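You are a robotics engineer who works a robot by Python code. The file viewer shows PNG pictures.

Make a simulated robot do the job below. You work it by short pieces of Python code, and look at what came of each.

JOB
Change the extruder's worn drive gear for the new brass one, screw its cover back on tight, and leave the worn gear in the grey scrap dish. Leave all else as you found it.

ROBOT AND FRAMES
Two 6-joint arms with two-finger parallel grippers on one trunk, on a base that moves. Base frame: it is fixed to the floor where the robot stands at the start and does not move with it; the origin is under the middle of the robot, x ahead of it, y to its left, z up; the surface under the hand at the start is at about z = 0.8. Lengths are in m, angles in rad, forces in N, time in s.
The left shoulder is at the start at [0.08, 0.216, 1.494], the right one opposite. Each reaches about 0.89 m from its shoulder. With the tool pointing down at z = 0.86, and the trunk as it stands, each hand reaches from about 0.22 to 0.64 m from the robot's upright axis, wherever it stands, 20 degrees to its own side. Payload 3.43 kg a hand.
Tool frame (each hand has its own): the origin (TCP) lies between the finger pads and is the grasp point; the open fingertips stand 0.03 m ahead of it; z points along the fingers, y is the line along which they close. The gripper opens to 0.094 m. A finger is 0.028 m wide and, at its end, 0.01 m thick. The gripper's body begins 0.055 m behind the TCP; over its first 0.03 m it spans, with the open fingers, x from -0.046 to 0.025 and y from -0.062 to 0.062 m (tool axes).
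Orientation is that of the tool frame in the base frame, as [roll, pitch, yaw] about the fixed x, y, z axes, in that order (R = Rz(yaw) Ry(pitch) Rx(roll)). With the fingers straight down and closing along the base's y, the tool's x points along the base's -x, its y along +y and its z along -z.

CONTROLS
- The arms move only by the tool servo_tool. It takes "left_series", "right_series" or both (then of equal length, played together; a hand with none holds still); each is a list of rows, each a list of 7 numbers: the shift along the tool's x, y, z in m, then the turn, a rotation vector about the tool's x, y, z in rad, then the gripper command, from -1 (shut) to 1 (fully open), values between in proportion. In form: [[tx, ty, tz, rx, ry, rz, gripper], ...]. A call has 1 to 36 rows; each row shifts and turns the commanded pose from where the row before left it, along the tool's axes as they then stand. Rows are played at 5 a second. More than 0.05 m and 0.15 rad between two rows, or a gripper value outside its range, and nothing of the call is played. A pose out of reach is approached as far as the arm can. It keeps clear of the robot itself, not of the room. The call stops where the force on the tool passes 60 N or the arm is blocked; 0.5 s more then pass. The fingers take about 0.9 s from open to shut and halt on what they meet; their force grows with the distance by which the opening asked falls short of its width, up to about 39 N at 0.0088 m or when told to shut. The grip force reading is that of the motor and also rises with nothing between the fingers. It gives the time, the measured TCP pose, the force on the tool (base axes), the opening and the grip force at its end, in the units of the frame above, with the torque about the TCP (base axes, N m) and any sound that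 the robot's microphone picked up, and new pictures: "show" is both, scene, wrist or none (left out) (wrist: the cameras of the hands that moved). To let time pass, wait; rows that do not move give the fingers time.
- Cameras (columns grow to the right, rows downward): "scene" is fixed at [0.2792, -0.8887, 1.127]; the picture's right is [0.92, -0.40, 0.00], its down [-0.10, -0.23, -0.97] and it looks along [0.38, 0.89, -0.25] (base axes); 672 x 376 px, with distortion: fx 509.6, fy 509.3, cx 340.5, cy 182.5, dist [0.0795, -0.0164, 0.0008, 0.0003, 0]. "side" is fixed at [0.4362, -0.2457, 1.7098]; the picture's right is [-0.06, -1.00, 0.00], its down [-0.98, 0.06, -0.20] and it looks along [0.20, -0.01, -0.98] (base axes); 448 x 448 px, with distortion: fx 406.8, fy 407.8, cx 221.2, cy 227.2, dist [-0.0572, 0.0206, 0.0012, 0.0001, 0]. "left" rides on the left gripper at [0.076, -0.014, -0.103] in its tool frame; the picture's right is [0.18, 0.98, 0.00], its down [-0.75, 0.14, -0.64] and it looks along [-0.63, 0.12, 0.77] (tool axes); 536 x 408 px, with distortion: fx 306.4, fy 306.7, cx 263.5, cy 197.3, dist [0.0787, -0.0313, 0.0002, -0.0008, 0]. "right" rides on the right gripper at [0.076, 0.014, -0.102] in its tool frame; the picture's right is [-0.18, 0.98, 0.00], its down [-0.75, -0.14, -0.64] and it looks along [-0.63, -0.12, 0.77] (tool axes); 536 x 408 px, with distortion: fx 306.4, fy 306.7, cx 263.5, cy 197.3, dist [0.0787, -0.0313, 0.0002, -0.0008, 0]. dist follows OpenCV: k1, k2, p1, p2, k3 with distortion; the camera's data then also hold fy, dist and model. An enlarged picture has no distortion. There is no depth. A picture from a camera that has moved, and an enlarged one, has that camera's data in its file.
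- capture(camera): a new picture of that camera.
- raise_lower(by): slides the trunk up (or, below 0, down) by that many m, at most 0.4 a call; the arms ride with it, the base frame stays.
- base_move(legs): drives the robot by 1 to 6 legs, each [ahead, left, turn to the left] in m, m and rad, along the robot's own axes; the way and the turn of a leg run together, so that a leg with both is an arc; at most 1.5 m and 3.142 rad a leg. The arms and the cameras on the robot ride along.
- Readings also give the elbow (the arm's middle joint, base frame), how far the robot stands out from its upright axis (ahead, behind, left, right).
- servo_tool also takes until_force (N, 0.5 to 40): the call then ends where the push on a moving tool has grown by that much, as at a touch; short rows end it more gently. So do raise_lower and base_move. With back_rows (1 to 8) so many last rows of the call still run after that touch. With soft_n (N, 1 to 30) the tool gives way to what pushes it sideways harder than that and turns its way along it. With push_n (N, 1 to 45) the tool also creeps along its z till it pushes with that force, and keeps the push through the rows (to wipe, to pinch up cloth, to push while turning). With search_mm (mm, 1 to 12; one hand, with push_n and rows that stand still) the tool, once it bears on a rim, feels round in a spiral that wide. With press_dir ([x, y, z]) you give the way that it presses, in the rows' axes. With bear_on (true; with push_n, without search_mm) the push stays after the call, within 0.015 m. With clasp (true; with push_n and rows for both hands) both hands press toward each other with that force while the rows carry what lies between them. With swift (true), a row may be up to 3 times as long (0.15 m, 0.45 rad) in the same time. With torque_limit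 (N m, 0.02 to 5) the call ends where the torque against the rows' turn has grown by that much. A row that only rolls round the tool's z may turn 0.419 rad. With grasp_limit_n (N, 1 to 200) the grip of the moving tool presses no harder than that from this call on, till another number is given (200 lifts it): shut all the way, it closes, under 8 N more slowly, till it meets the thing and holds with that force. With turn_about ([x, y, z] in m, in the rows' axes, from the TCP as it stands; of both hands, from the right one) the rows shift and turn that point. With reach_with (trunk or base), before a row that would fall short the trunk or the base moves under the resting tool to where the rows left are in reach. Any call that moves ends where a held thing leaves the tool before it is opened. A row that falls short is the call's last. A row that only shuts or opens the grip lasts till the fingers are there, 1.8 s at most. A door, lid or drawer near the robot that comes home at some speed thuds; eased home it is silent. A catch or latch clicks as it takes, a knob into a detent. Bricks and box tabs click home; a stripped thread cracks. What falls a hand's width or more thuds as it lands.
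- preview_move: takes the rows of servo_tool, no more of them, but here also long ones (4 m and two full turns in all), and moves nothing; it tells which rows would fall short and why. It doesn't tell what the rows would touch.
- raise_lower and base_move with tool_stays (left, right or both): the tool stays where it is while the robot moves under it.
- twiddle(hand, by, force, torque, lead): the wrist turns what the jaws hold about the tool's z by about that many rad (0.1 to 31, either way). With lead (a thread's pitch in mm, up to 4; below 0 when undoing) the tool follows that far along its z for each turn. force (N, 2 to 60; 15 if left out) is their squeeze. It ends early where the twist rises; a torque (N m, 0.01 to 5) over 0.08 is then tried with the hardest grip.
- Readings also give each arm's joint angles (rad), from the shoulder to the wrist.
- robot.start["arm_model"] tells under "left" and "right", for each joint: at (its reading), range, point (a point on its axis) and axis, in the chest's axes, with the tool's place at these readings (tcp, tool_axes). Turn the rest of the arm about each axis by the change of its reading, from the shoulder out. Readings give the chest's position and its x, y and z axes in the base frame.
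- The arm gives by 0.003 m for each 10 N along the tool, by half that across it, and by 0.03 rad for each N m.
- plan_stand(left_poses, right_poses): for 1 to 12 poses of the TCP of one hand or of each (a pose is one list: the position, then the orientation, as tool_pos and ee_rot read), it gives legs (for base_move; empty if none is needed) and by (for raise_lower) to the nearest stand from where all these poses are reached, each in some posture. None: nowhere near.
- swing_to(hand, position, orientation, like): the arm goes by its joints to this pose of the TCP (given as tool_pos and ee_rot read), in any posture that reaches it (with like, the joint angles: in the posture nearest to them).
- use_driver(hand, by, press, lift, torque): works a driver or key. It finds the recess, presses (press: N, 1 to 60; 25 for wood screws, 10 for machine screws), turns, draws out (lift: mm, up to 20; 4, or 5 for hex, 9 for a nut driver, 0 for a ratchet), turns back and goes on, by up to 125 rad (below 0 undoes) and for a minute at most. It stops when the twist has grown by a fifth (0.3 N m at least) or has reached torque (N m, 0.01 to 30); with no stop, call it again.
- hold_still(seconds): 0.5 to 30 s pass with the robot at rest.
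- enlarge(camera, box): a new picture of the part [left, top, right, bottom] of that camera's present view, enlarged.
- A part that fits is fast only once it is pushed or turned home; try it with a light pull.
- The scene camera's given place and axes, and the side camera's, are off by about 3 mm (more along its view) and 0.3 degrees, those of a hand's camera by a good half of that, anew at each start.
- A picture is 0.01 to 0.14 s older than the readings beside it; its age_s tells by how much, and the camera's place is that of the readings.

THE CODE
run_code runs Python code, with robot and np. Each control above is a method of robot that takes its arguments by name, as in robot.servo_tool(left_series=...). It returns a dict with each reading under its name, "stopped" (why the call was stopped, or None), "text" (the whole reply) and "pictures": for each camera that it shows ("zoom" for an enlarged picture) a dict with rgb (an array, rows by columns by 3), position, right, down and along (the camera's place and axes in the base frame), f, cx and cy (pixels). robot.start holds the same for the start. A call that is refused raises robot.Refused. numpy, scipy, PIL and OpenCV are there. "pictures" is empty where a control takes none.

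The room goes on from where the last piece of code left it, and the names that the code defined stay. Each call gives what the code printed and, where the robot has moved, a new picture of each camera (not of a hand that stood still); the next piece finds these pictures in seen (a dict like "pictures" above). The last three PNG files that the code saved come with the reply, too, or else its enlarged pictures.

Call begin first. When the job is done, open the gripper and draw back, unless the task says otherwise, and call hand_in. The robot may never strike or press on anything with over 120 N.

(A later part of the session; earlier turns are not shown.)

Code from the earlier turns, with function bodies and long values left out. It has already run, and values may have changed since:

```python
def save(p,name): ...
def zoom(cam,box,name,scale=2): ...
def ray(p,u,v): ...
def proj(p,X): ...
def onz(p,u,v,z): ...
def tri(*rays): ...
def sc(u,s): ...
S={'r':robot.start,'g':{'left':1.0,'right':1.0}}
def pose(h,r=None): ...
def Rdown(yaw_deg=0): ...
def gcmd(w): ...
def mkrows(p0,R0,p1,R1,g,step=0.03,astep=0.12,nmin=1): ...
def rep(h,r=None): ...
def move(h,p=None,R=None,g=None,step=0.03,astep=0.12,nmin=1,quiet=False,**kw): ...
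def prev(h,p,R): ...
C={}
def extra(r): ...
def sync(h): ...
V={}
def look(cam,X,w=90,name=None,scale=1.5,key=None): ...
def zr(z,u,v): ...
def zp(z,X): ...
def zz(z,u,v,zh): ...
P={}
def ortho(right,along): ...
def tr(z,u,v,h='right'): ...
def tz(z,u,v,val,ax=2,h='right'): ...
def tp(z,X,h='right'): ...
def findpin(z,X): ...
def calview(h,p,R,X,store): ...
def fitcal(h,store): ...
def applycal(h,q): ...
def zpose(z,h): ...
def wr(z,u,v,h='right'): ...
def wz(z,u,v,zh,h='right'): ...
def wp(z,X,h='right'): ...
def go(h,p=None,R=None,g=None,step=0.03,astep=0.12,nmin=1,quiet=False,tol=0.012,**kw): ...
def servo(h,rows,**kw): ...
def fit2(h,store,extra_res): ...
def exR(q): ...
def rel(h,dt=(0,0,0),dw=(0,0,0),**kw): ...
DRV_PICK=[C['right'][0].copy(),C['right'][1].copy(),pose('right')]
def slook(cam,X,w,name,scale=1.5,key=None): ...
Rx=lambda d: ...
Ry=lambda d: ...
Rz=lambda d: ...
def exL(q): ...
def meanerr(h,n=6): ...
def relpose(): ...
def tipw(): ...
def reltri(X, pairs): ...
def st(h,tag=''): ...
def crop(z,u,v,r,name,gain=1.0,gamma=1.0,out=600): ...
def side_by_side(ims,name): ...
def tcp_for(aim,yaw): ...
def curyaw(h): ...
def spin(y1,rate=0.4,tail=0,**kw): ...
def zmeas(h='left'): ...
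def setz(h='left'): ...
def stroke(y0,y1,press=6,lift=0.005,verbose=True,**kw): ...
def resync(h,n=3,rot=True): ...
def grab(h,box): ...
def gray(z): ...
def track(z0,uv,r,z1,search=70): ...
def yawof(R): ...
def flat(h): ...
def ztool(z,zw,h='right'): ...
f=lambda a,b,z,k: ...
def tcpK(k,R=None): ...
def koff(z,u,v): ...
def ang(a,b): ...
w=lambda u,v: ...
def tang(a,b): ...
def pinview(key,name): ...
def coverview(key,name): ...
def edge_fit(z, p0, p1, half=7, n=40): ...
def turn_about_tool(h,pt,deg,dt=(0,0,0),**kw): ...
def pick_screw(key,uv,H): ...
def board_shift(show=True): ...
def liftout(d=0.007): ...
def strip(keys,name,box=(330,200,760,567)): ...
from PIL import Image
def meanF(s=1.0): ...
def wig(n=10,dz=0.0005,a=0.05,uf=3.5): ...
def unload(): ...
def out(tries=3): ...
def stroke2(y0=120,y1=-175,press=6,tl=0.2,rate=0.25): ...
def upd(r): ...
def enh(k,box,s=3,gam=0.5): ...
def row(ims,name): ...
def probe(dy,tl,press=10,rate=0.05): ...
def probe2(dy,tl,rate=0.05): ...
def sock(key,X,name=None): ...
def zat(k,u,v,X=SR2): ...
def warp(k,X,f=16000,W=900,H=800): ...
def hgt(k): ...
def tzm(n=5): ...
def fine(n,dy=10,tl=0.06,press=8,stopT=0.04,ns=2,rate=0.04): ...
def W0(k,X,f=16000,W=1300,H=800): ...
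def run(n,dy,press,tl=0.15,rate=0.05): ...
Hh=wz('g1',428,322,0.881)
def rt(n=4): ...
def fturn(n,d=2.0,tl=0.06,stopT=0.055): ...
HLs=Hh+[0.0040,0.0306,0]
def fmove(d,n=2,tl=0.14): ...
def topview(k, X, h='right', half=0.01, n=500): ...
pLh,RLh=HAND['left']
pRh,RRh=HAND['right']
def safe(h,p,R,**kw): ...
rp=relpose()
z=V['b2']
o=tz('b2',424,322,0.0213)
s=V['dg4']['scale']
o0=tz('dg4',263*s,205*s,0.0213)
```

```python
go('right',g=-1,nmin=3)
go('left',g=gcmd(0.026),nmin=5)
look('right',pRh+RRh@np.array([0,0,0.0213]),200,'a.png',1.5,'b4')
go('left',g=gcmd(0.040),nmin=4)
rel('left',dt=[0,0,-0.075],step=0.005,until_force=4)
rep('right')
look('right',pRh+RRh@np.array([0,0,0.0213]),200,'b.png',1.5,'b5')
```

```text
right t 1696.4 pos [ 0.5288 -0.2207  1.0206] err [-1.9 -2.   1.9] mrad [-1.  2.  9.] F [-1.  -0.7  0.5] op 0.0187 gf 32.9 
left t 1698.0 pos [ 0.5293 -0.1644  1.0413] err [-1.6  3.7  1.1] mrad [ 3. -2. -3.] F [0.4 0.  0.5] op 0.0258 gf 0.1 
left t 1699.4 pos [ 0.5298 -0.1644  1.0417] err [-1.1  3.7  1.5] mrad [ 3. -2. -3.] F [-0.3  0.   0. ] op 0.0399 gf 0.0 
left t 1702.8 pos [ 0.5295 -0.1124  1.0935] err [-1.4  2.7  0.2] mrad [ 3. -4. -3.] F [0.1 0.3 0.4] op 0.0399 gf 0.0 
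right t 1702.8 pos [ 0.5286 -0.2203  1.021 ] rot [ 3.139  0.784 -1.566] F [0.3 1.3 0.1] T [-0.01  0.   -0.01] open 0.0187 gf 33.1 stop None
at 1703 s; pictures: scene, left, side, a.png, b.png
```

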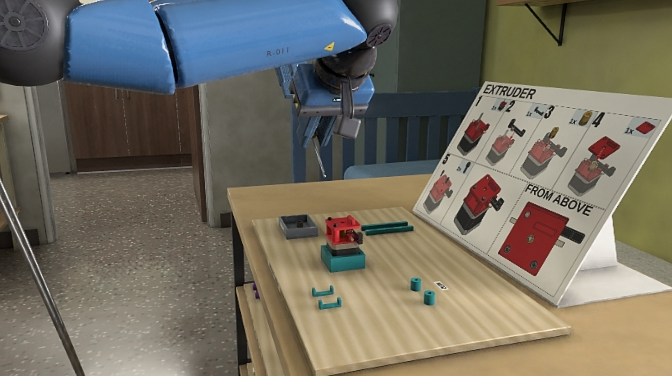

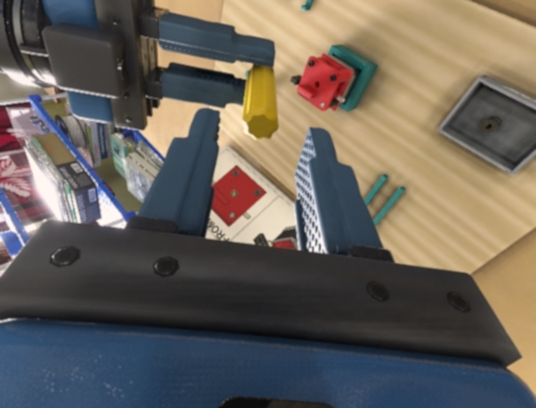

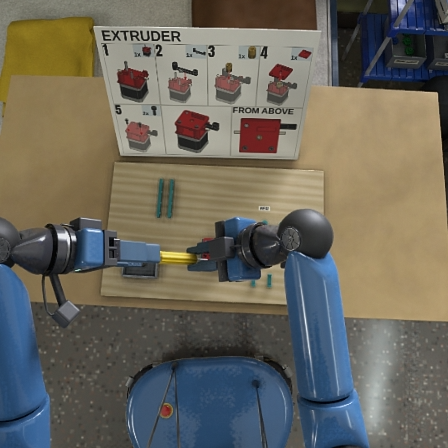

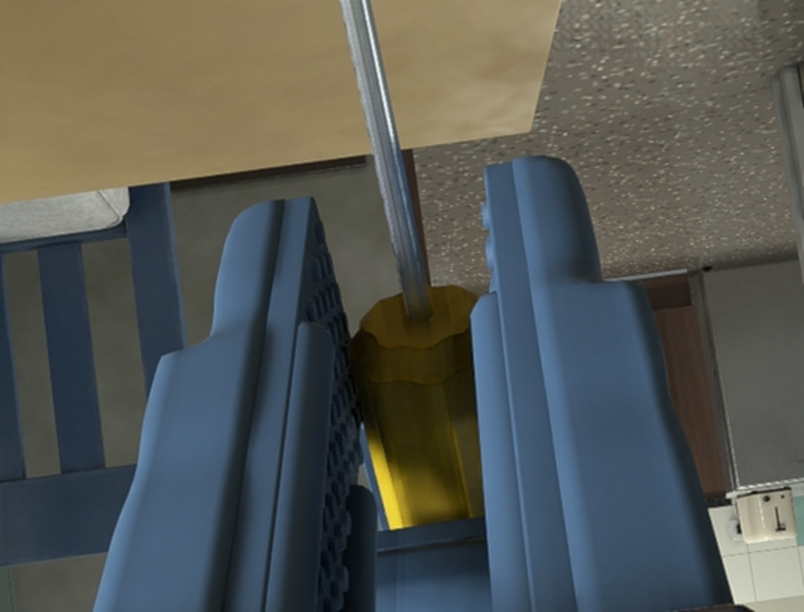

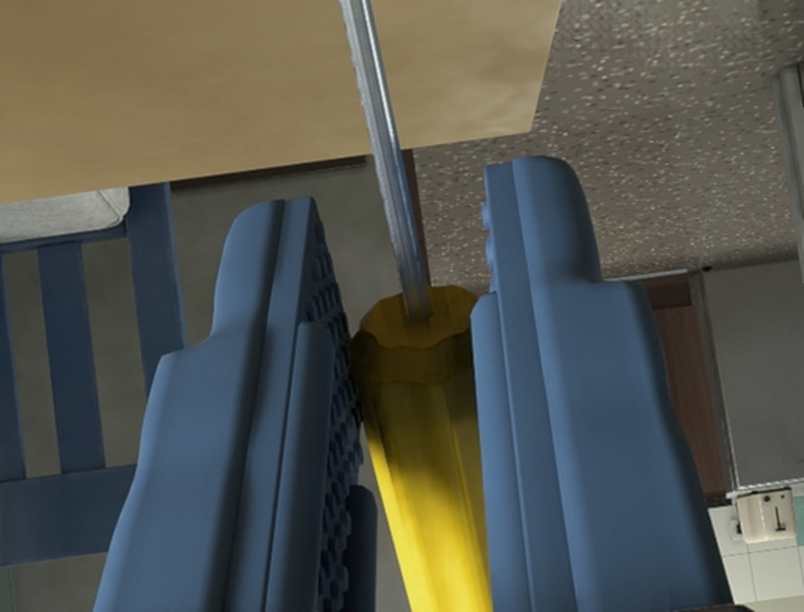

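```python
safe('left',C['left'][0]+[0,0.10,0.0],RLh)
safe('right',[0.53,-0.40,1.02],Rdown(90))
safe('left',[0.52,0.14,1.05],Rx(-25)@Rdown(0))
print(DRV_PICK)
pD=DRV_PICK[2][0]+[0.0018,-0.0005,0]; RD=DRV_PICK[1]
safe('right',[pD[0],pD[1],0.93],RD)
resync('right',1)
go('right',[pD[0],pD[1],0.875],RD,step=0.01)
board_shift()
look('right',[pD[0],pD[1],0.83],200,'a.png',1.7,'b6')
zoom('scene',[290,262,370,342],'b.png',1.5)
for k in ['dg','dg2','dg3','dg4','dg5']: print(k,V[k]['pose']['right'][0])
```

```text
left t 1704.1 pos [ 0.5319 -0.012   1.0922] err [ 1.   3.1 -1.1] mrad [-1. -3. -2.] F [-0.7  0.1 -0.2] op 0.0399 gf 0.0 
right t 1706.1 pos [ 0.5295 -0.4013  1.0215] err [-0.5 -1.3  1.5] mrad [-1.  2.  4.] F [0.  0.3 0.3] op 0.0187 gf 32.8 
Traceback (most recent call last):
  File "code182", line 3, in <module>
    safe('left',[0.52,0.14,1.05],Rx(-25)@Rdown(0))
    ~~~~^^^^^^^^^^^^^^^^^^^^^^^^^^^^^^^^^^^^^^^^^^
  File "code178", line 4, in safe
    if 'every row is in reach' not in r['text']: raise RuntimeError(r['text'][:500])
                                                 ^^^^^^^^^^^^^^^^^^^^^^^^^^^^^^^^^^^
RuntimeError: left hand would fall short: row 1, 2, 3, 4, 6 (row 1: joint 5 at its end (1 is at the shoulder); short by 0.023 m and 0.052 rad; no clear posture reaches the last pose from here; it does with the base -0.071 m ahead and 0.071 to the left; it does with the tool turned by [0.192, -0.175, 0.07] rad about the base axes; with reach_with the robot looks for a place from which the rows are in reach)
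at 1706 s; pictures: scene, right, left, side
```

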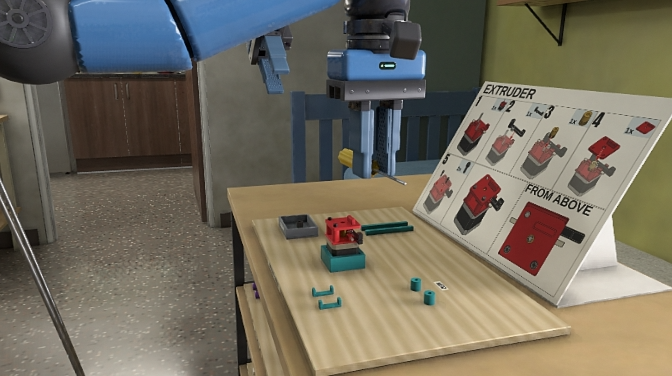

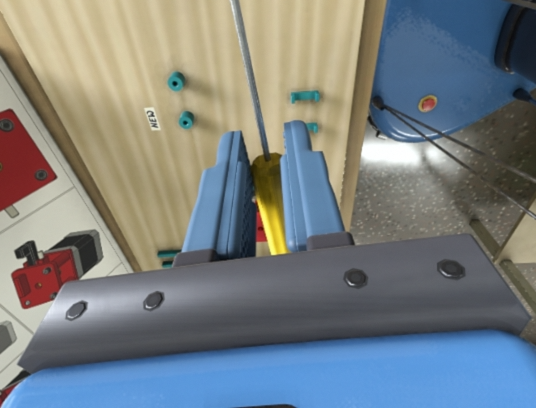

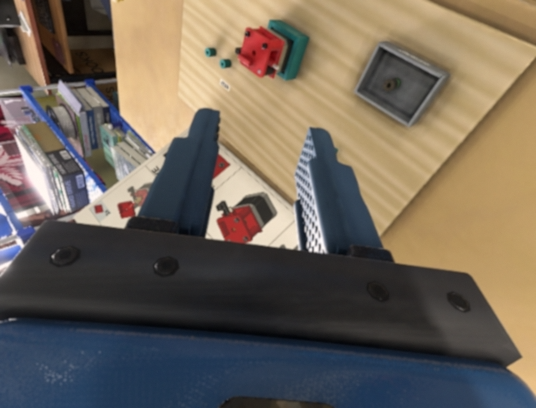

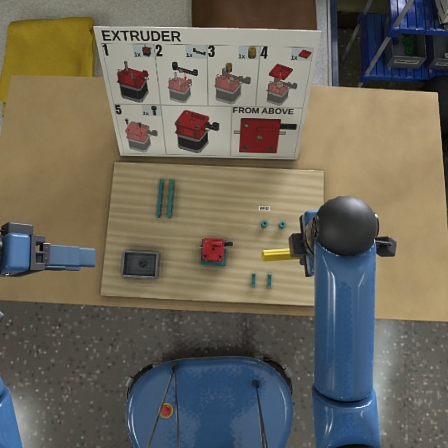

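```python
print(DRV_PICK)
pD=DRV_PICK[2][0]+[0.0018,-0.0005,0]; RD=DRV_PICK[1]
safe('right',[pD[0],pD[1],0.93],RD)
resync('right',1)
safe('right',[pD[0],pD[1],0.875],RD,step=0.01)
board_shift()
look('right',[pD[0],pD[1],0.83],200,'a.png',1.7,'b6')
zoom('scene',[290,262,370,342],'b.png',1.5)
for k in ['dg','dg2','dg3','dg4','dg5']: print(k,V[k]['pose']['right'][0])
```

```text
[array([ 0.4908, -0.372 ,  0.8458]), array([[-0.1132, -0.9936,  0.    ],
       [-0.9936,  0.1132,  0.    ],
       [ 0.    ,  0.    , -1.    ]]), (array([ 0.4919, -0.3737,  0.8469]), array([[-0.1159, -0.9933, -0.0007],
       [-0.9933,  0.1159, -0.0009],
       [ 0.001 ,  0.0006, -1.    ]]))]
right t 1707.4 pos [ 0.4934 -0.3742  0.9298] err [-0.3  0.  -0.2] mrad [3. 4. 2.] F [ 1.  -0.7  0.7] op 0.0187 gf 32.5 
resync [-0.3  0.  -0.2] [3.4959 4.2274 2.2496]
right t 1709.0 pos [ 0.4924 -0.3741  0.8769] err [-1.3  0.1  1.9] mrad [ 1. -2.  6.] F [ 0.7  0.7 -0.4] op 0.0187 gf 32.9 
(165, 199) 0.99 [ 1.7173 -0.6189  0.    ]
(264, 209) 0.88 [ 2.2841 -0.7539  0.    ]
(282, 226) 0.98 [ 2.2123 -0.7554  0.    ]
(101, 296) 0.98 [ 2.1207 -0.5596  0.    ]
(124, 254) 0.97 [ 2.1539 -0.5742  0.    ]
turn deg 0.009007424263155383 shift at the fixture mm [ 2.0859 -0.6326]
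dg [ 0.4929 -0.374   0.8729]
dg2 [ 0.4918 -0.3735  0.847 ]
dg3 [ 0.4919 -0.3737  0.8469]
dg4 [ 0.4923 -0.3717  0.8659]
dg5 [ 0.4913 -0.3725  0.9661]
at 1709 s; pictures: scene, right, side, a.png, b.png
```

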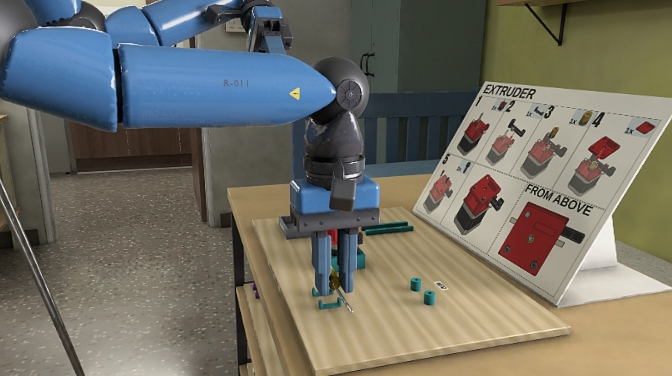

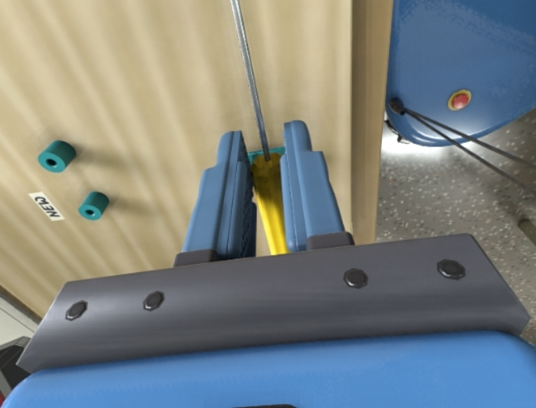

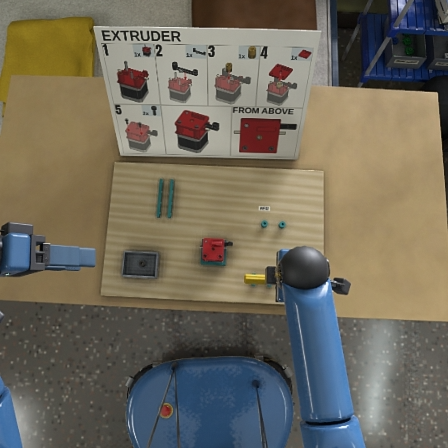

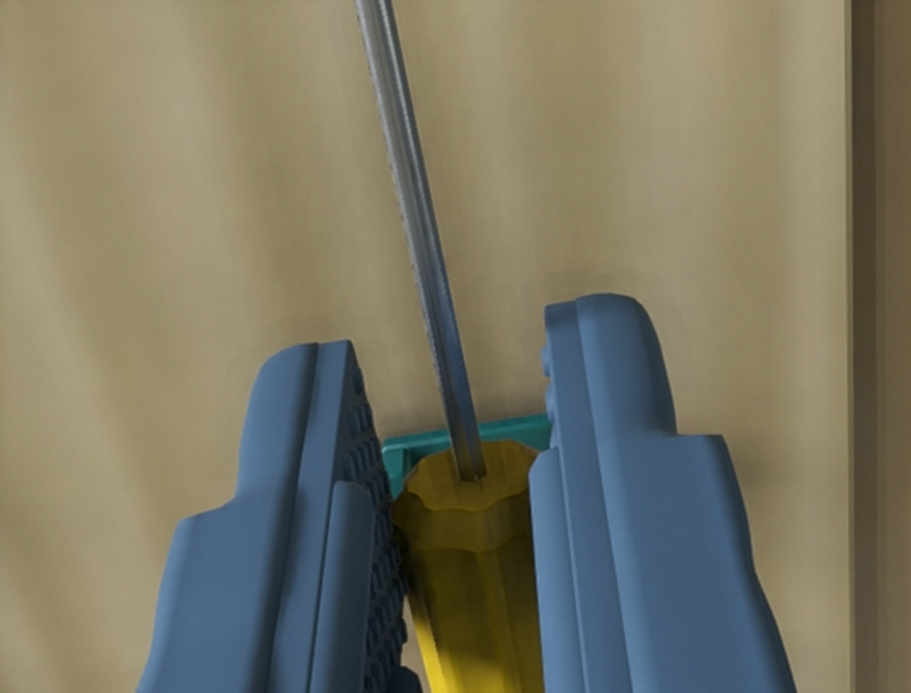

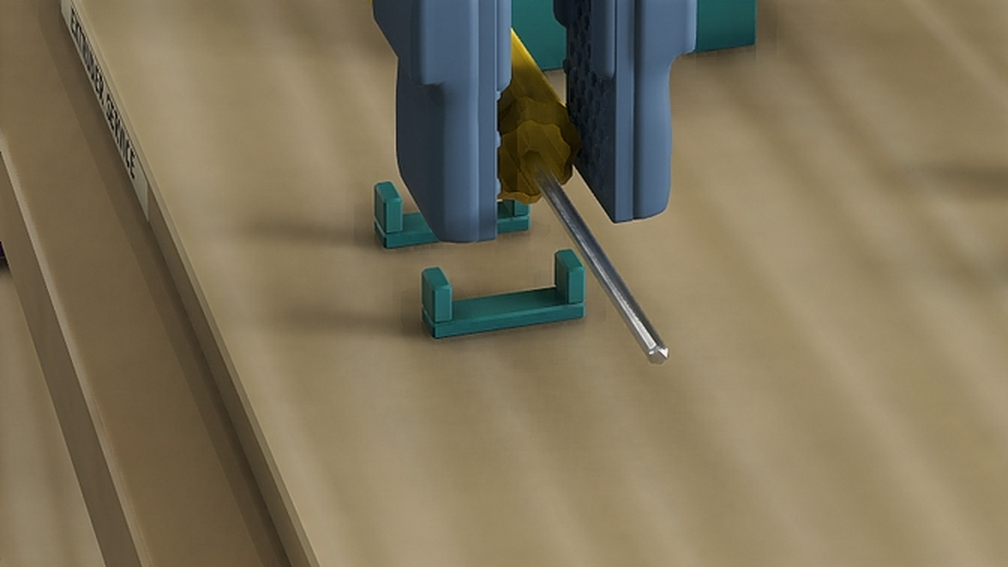

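```python
pD=DRV_PICK[2][0]+[0.0021,-0.0008,0]
resync('right',1)
go('right',[pD[0],pD[1],0.862],RD,step=0.004)
resync('right',1)
go('right',[pD[0],pD[1],0.855],RD,step=0.001,until_force=2.5)
look('right',[pD[0],pD[1],0.83],200,'a.png',1.7,'b7')
zoom('scene',[290,262,370,342],'b.png',1.5)
look('left',[pD[0],pD[1]+0.04,0.83],90,'c.png',1.5,'b7l')
```

```text
resync [-1.3  0.1  1.9] [ 0.8186 -1.6931  6.2419]
right t 1710.2 pos [ 0.497  -0.3751  0.863 ] err [ 3.  -0.6  1. ] mrad [ 2. -3. -4.] F [ 0.   0.2 -0.3] op 0.0187 gf 32.6 
resync [ 3.  -0.6  1. ] [ 1.6884 -2.8056 -3.7599]
right t 1712.5 pos [ 0.494  -0.3754  0.8536] err [ 0.  -0.9 -1.4] mrad [ 2. -3. -4.] F [0.8 0.  0.3] op 0.0187 gf 32.7
at 1713 s; pictures: scene, right, side, a.png, b.png, c.png
```

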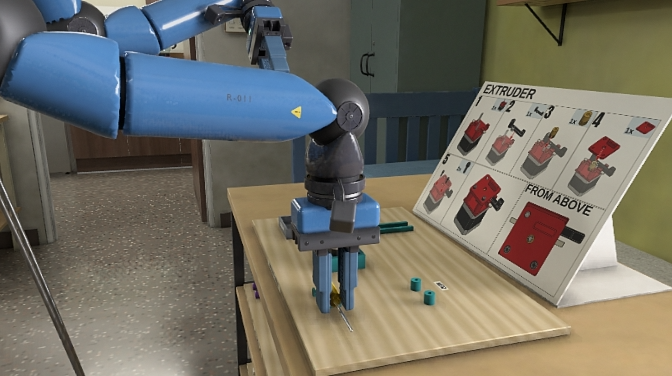

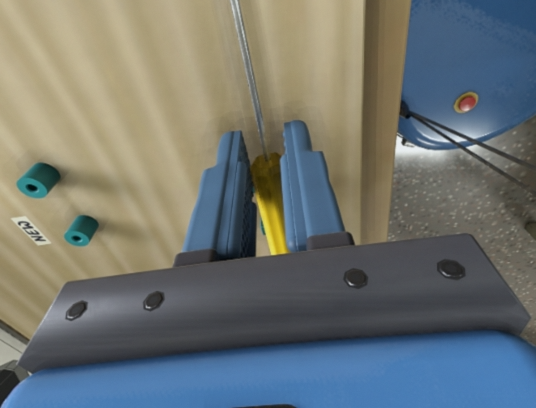

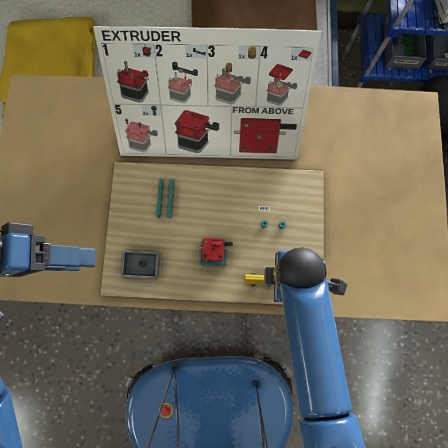

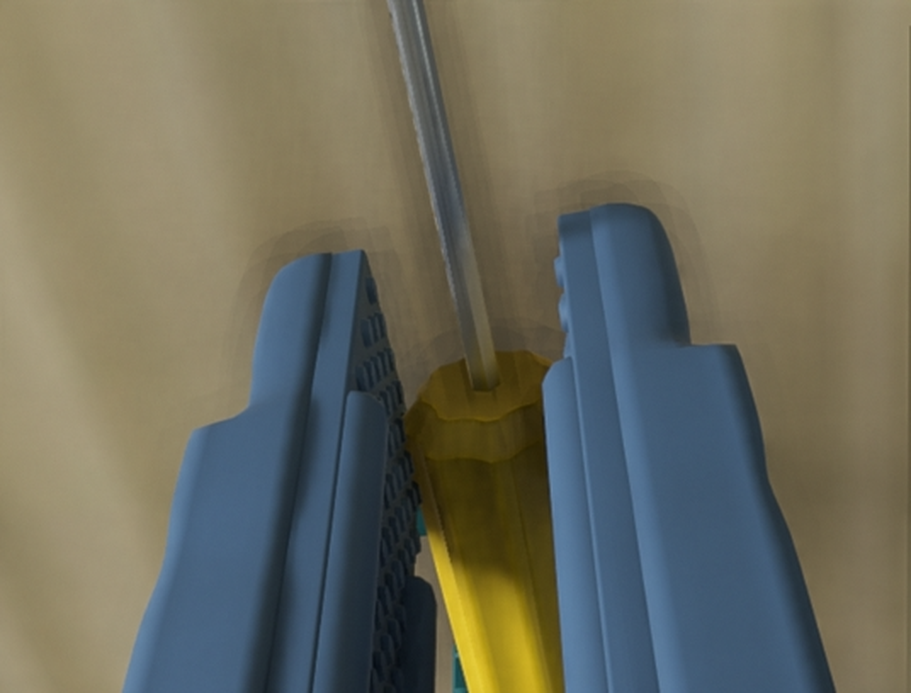

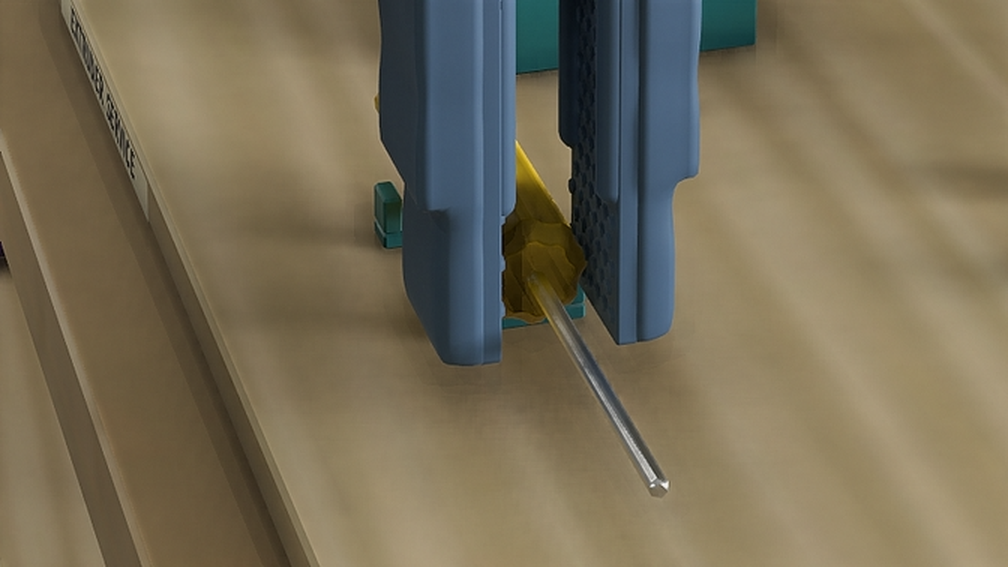

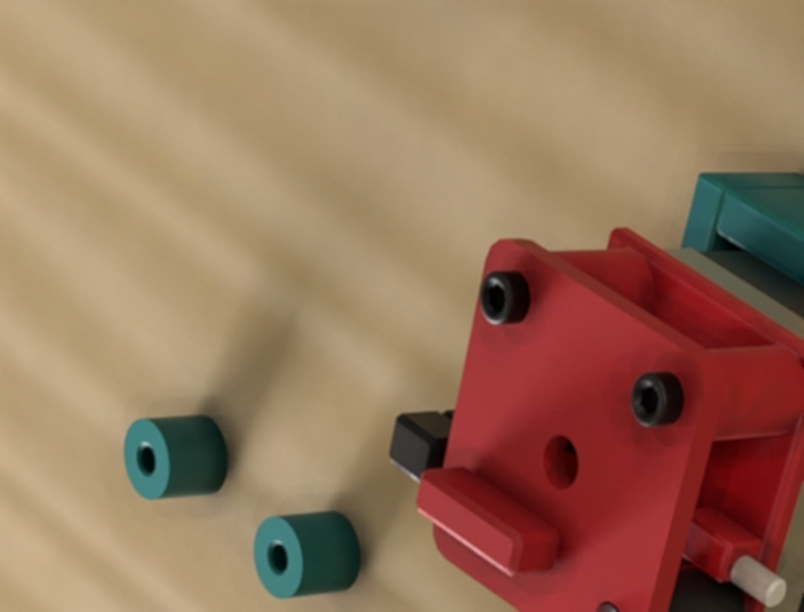

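```python
go('right',[pD[0],pD[1],0.8455],RD,step=0.0006,until_force=2.5)
r=upd(robot.hold_still(seconds=0.6)); print(r['right_wrist_force'],r['right_torque'],pose('right')[0])
zoom('scene',[290,262,370,342],'b.png',1.5)
slook('side',[0.497,-0.35,0.83],70,'a.png',1.5)
```

```text
right t 1715.6 pos [ 0.4934 -0.3757  0.8487] err [-0.6 -1.2  3.2] mrad [ 2. -3. -4.] F [-0.2  0.2  0.8] op 0.0187 gf 33.0 stopped in row 13 (right hand): the force on the tool changed by as much as was asked; the commanded pose now lies on the row's line, as far along as the tool got
[2.1, -0.3, 1.7] [0.0, -0.06, 0.01] [ 0.4933 -0.3756  0.8488]
at 1716 s; pictures: scene, right, side, b.png, a.png
```

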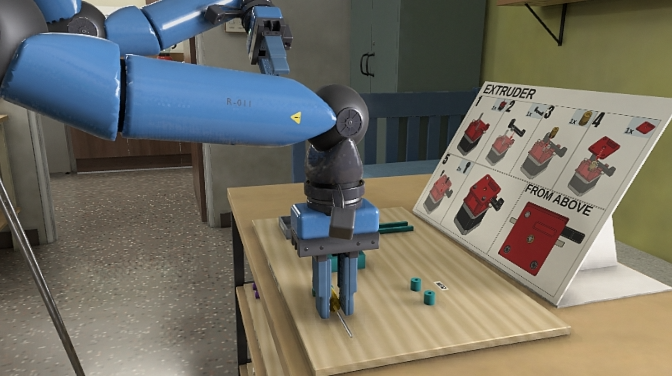

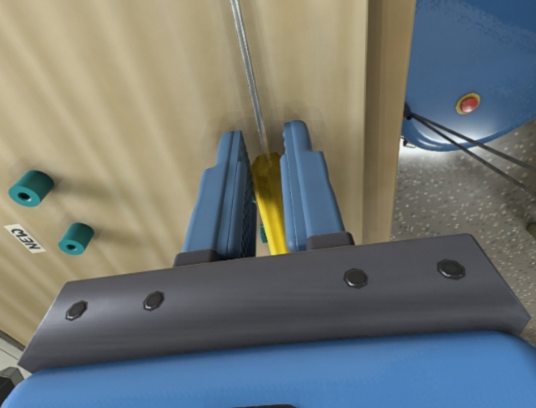

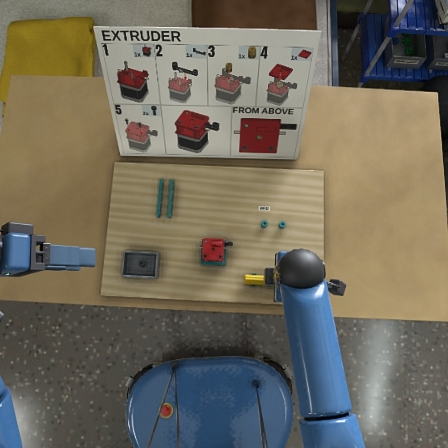

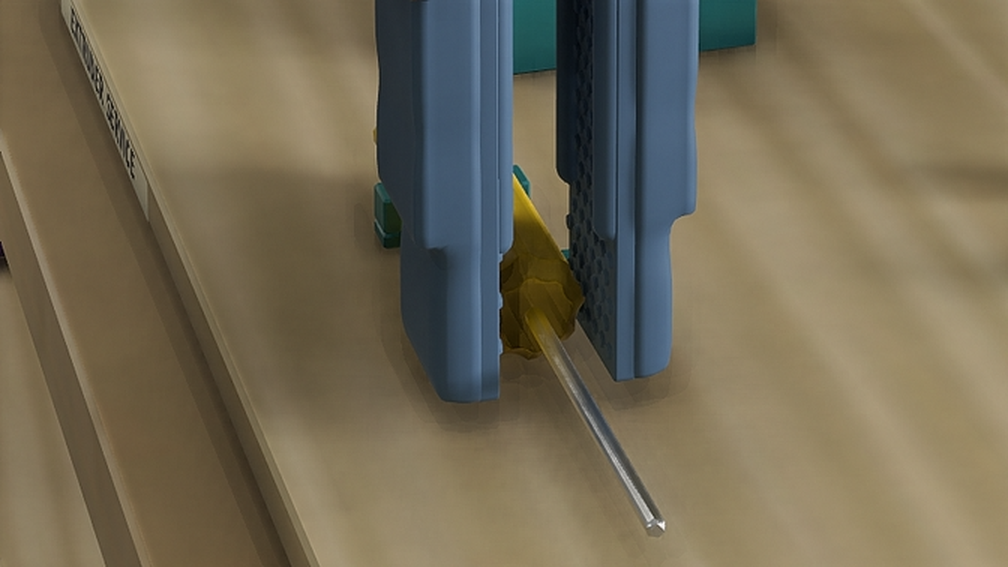

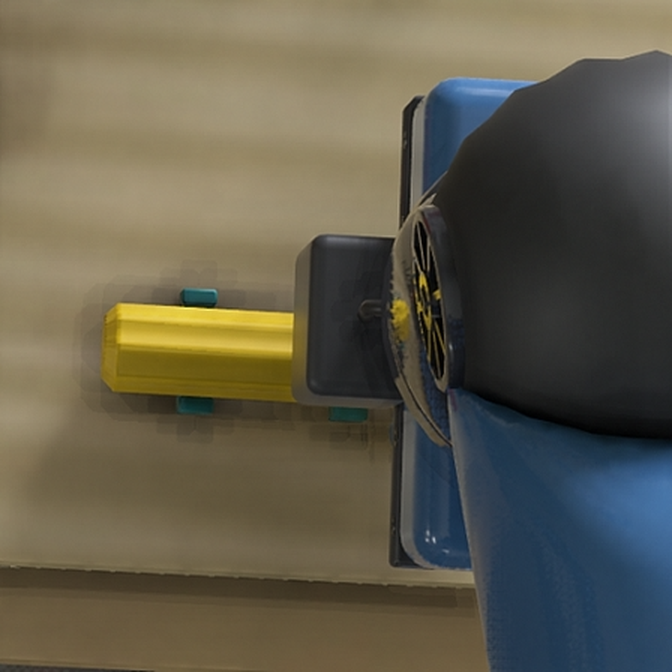

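```python
rel('right',dw=[0.0007,0,0],nmin=2)
rel('right',dw=[0,0,-0.0035],step=0.0004,until_force=2.5)
r=upd(robot.hold_still(seconds=0.6)); print(r['right_wrist_force'],r['right_torque'],pose('right')[0])
zoom('scene',[290,262,370,342],'b.png',1.5)
```

```text
right t 1716.6 pos [ 0.4933 -0.3755  0.8487] err [-1.4 -1.   0. ] mrad [ 2. -3. -4.] F [ 0.2 -0.5  0.6] op 0.0187 gf 33.5 
right t 1718.0 pos [ 0.4934 -0.3755  0.8487] err [-1.3 -1.   3.5] mrad [ 2. -3. -4.] F [-0.8 -0.4  1.2] op 0.0187 gf 33.1 stopped in row 5 (right hand): the force on the tool changed by as much as was asked; the commanded pose now lies on the row's line, as far along as the tool got
[0.2, 0.3, 0.8] [0.0, 0.01, 0.03] [ 0.4934 -0.3755  0.8487]
at 1719 s; pictures: scene, side, b.png
```

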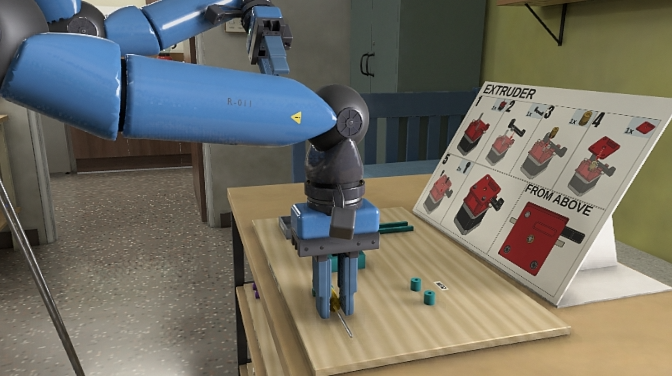

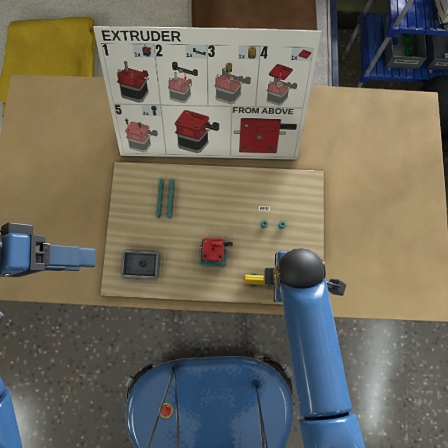

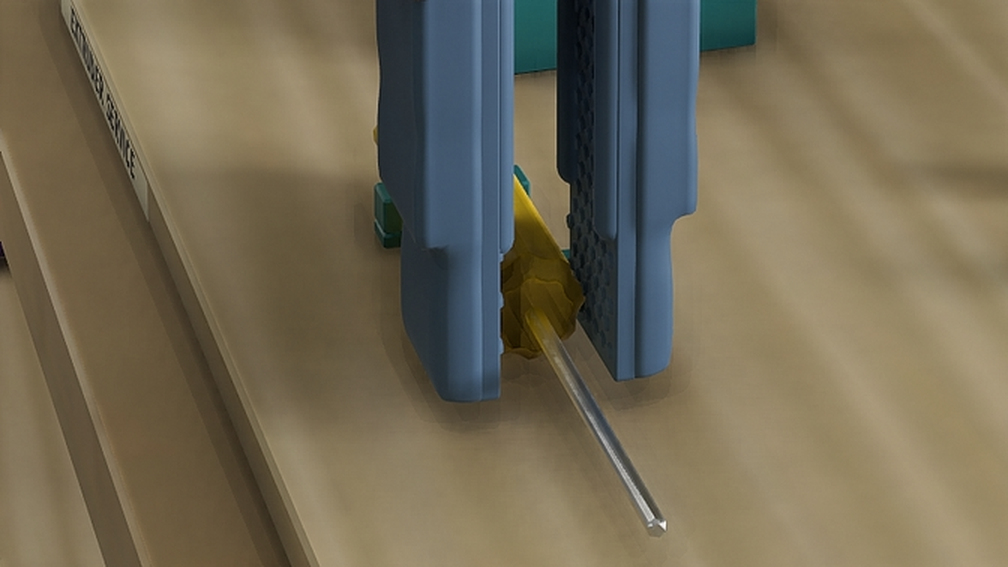

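```python
go('right',g=gcmd(0.023),nmin=5)
go('right',g=gcmd(0.032),nmin=4)
rel('right',dw=[0,0,0.03],step=0.003,until_force=3)
rel('right',dw=[0,0,0.06],step=0.02)
zoom('scene',[290,262,370,342],'b.png',1.5)
safe('right',[0.52,-0.53,1.0],Rdown(56))
slook('side',[0.497,-0.36,0.83],90,'a.png',1.5)
s0=Image.fromarray(np.array(robot.start['pictures']['side']['rgb']).astype('uint8')); s1=Image.fromarray(np.array(robot.capture(camera='side')['pictures']['side']['rgb']).astype('uint8'))
row([s0.crop((80,10,340,320)).resize((650,775),Image.BICUBIC),s1.crop((80,10,340,320)).resize((650,775),Image.BICUBIC)],'c.png')
```

```text
right t 1720.5 pos [ 0.4939 -0.3759  0.8487] err [-0.8 -1.4  0. ] mrad [-5.  1.  2.] F [-0.7 -0.6  0.3] op 0.0234 gf 0.0 
right t 1721.7 pos [ 0.4941 -0.3759  0.8484] err [-0.6 -1.4 -0.3] mrad [-5.  1.  2.] F [-0.2  0.   0.5] op 0.0315 gf 0.1 
right t 1724.2 pos [ 0.494  -0.3754  0.8775] err [-0.7 -0.9 -1.2] mrad [-5. -1.  2.] F [ 0.1 -0.5  0.8] op 0.0315 gf 0.0 
right t 1725.5 pos [ 0.4948 -0.3747  0.9386] err [ 0.1 -0.2 -0.1] mrad [-5.  1.  2.] F [ 0.4  0.  -0.9] op 0.0315 gf 0.1 
right t 1727.3 pos [ 0.5206 -0.5308  0.9993] err [ 0.6 -0.8 -0.7] mrad [-0.  5.  3.] F [-0.8  0.   0.5] op 0.0315 gf 0.0
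at 1727 s; pictures: scene, right, side, b.png, a.png, c.png
```

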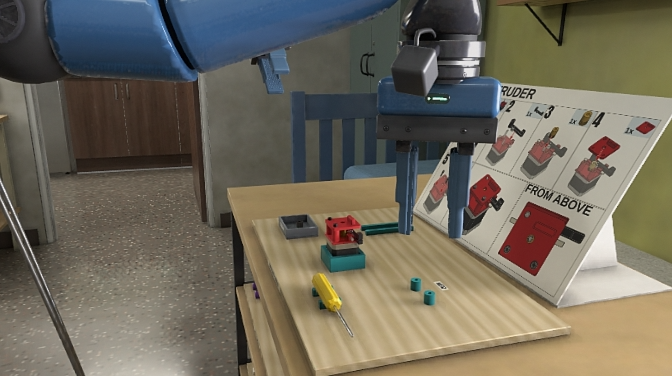

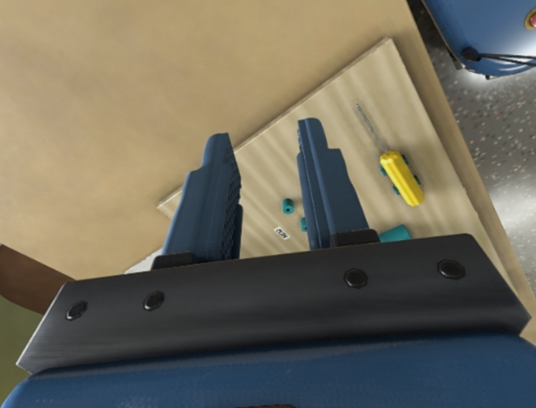

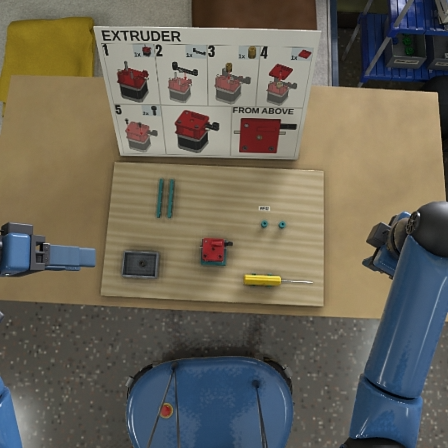

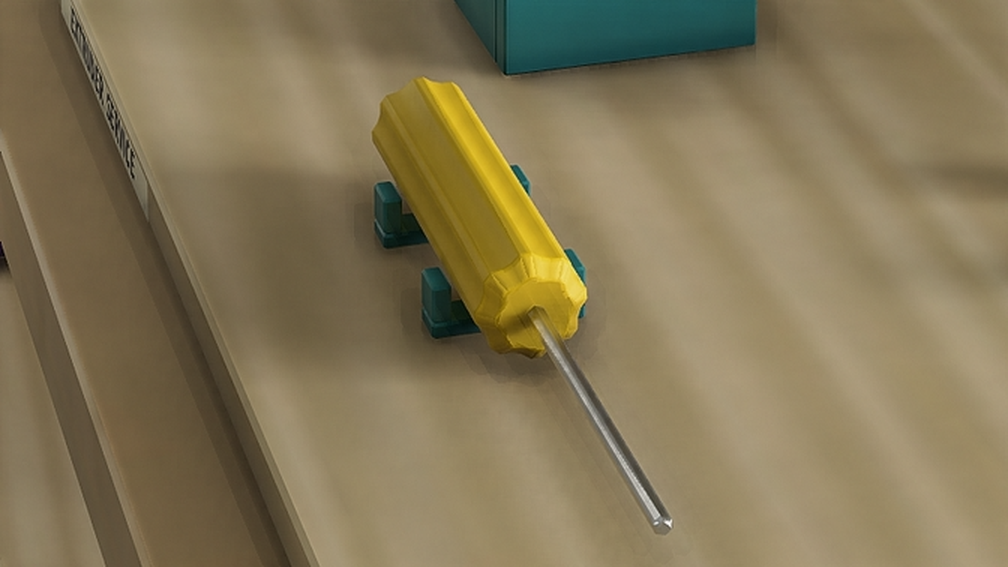

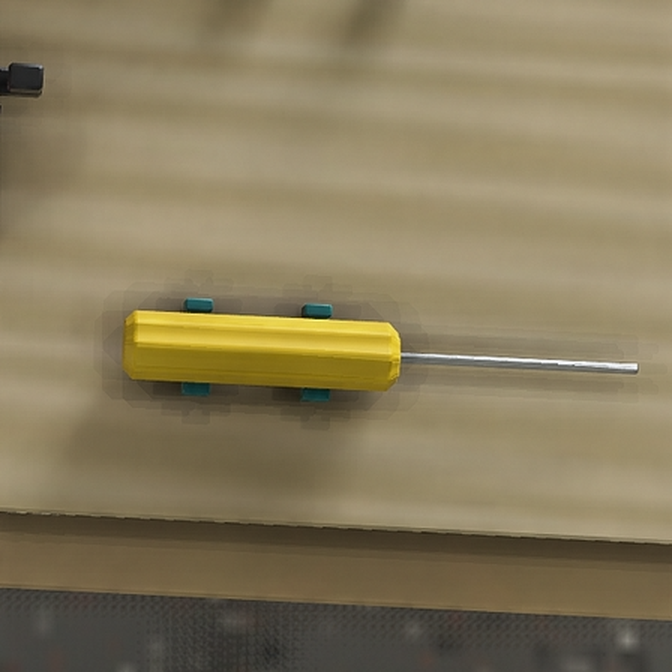

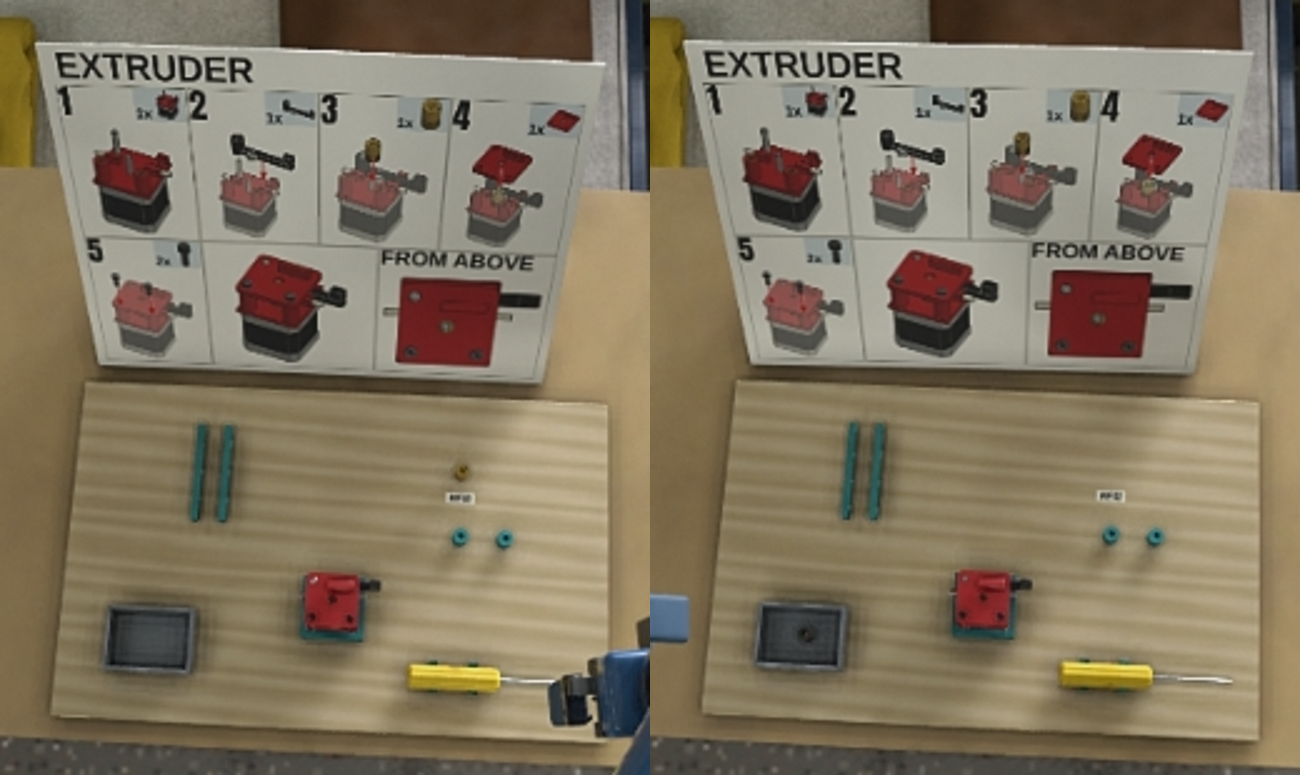

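```python
safe('right',[0.54,-0.36,0.98],Rdown(67),g=gcmd(0.05))
safe('right',[0.556,-0.222,0.935],Rdown(67))
look('right',HLs,70,'tmp.jpg',1.5,'z1'); look('right',Hh,70,'tmp.jpg',1.5,'z2')
look('right',P['hole'],150,'b.png',1.5,'z3')
row([topview('g12',HLs,half=0.006,n=330),topview('z1',HLs,half=0.006,n=330),topview('g7',Hh,half=0.006,n=330),topview('z2',Hh,half=0.006,n=330)],'a.png')
safe('right',[0.54,-0.30,0.99],Rdown(67))
safe('right',[0.50,-0.50,1.02],Rdown(56),g=1)
go('left',g=1,nmin=5)
slook('scene',P['hole']-[0,0,0.025],120,'c.png',1.5,'fin2')
```

```text
right t 1729.1 pos [ 0.5415 -0.3603  0.9794] err [ 1.5 -0.3 -0.6] mrad [-7.  2.  1.] F [ 0.3  1.1 -0.5] op 0.0507 gf 0.1 
right t 1730.7 pos [ 0.5565 -0.2216  0.9334] err [ 0.5  0.4 -1.6] mrad [-7.  2.  1.] F [-0.4  0.9 -0.1] op 0.0507 gf 0.1 
right t 1732.0 pos [ 0.5385 -0.2986  0.9877] err [-1.5  1.4 -2.3] mrad [-4.  0.  2.] F [0.2 0.2 0.3] op 0.0507 gf 0.1 
right t 1733.9 pos [ 0.4988 -0.5003  1.0191] err [-1.2 -0.3 -0.9] mrad [-0.  3.  0.] F [-1.2 -0.4 -0.9] op 0.0941 gf 0.1 
left t 1735.6 pos [ 0.5307 -0.012   1.0923] err [-0.2  3.1 -1. ] mrad [ 3. -1. -2.] F [-0.6  0.4 -0.5] op 0.0939 gf 0.0
at 1736 s; pictures: scene, right, left, side, b.png, a.png, c.png
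```

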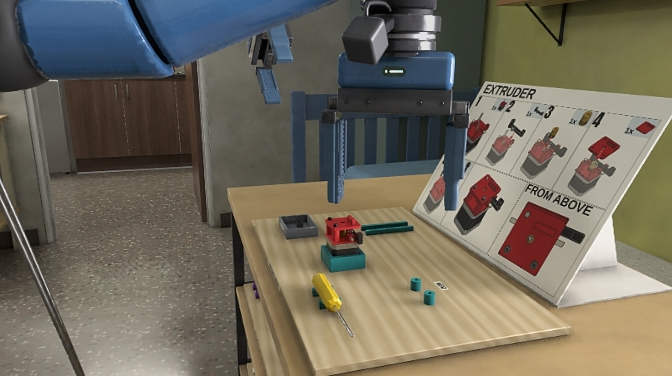

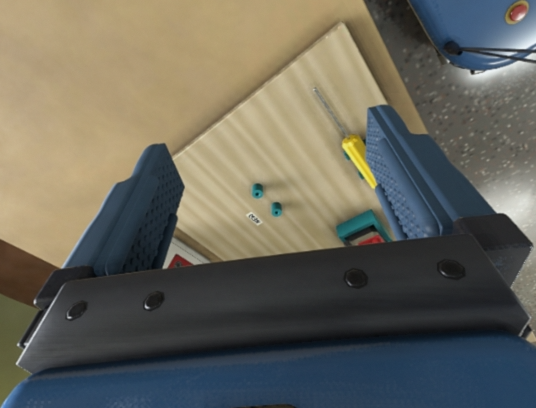

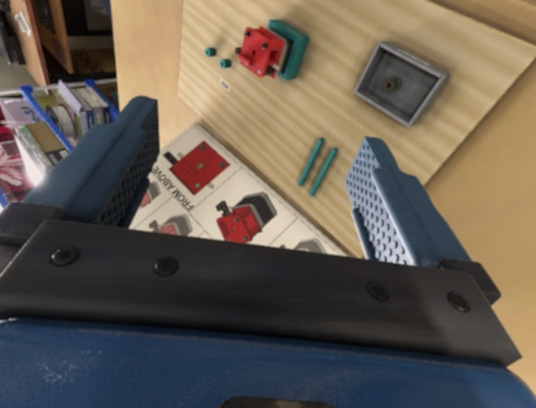

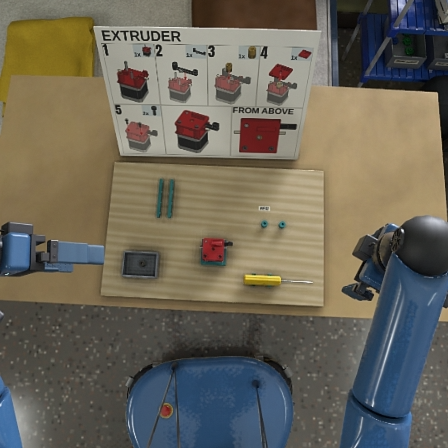

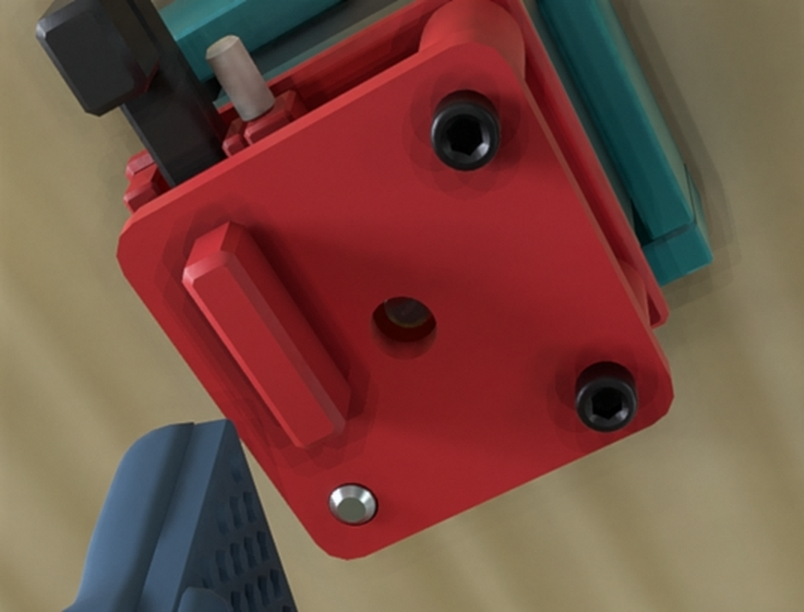

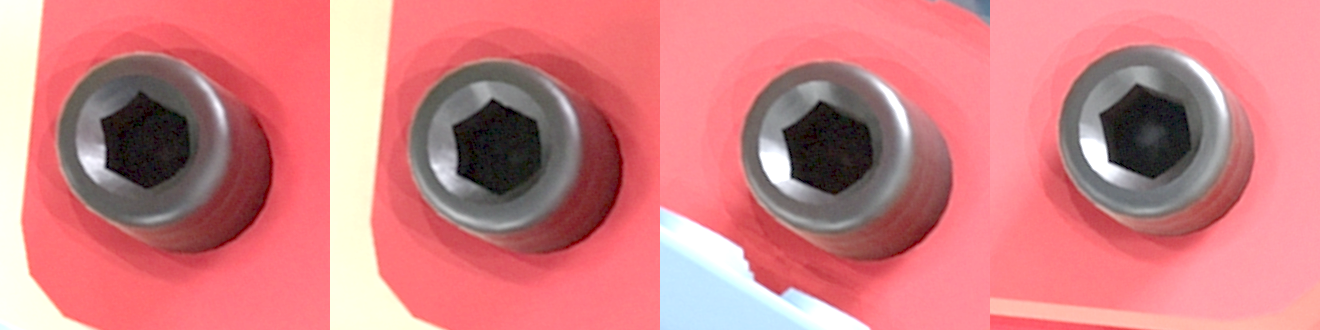

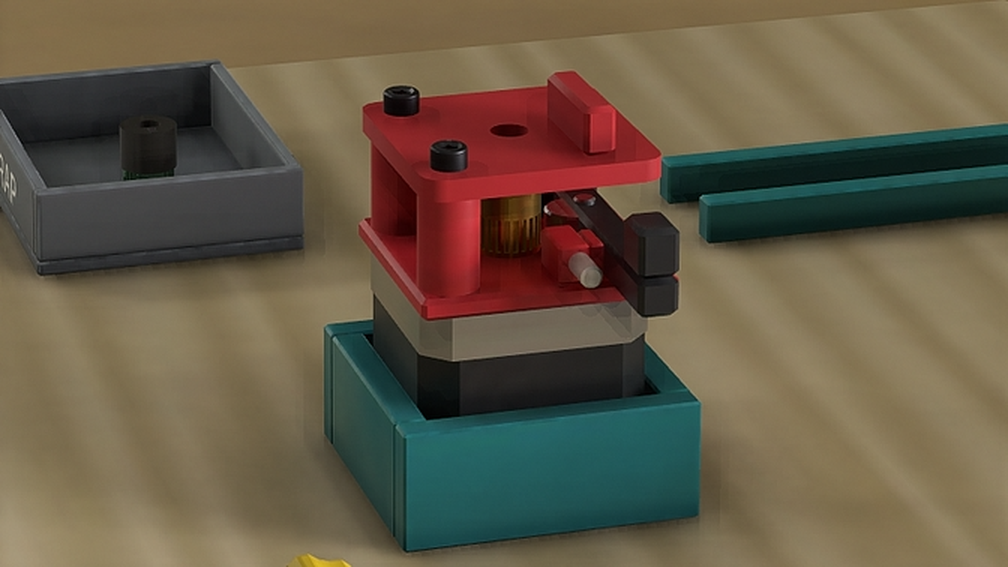

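Request:
hand_in()

```text
Handed in.
```

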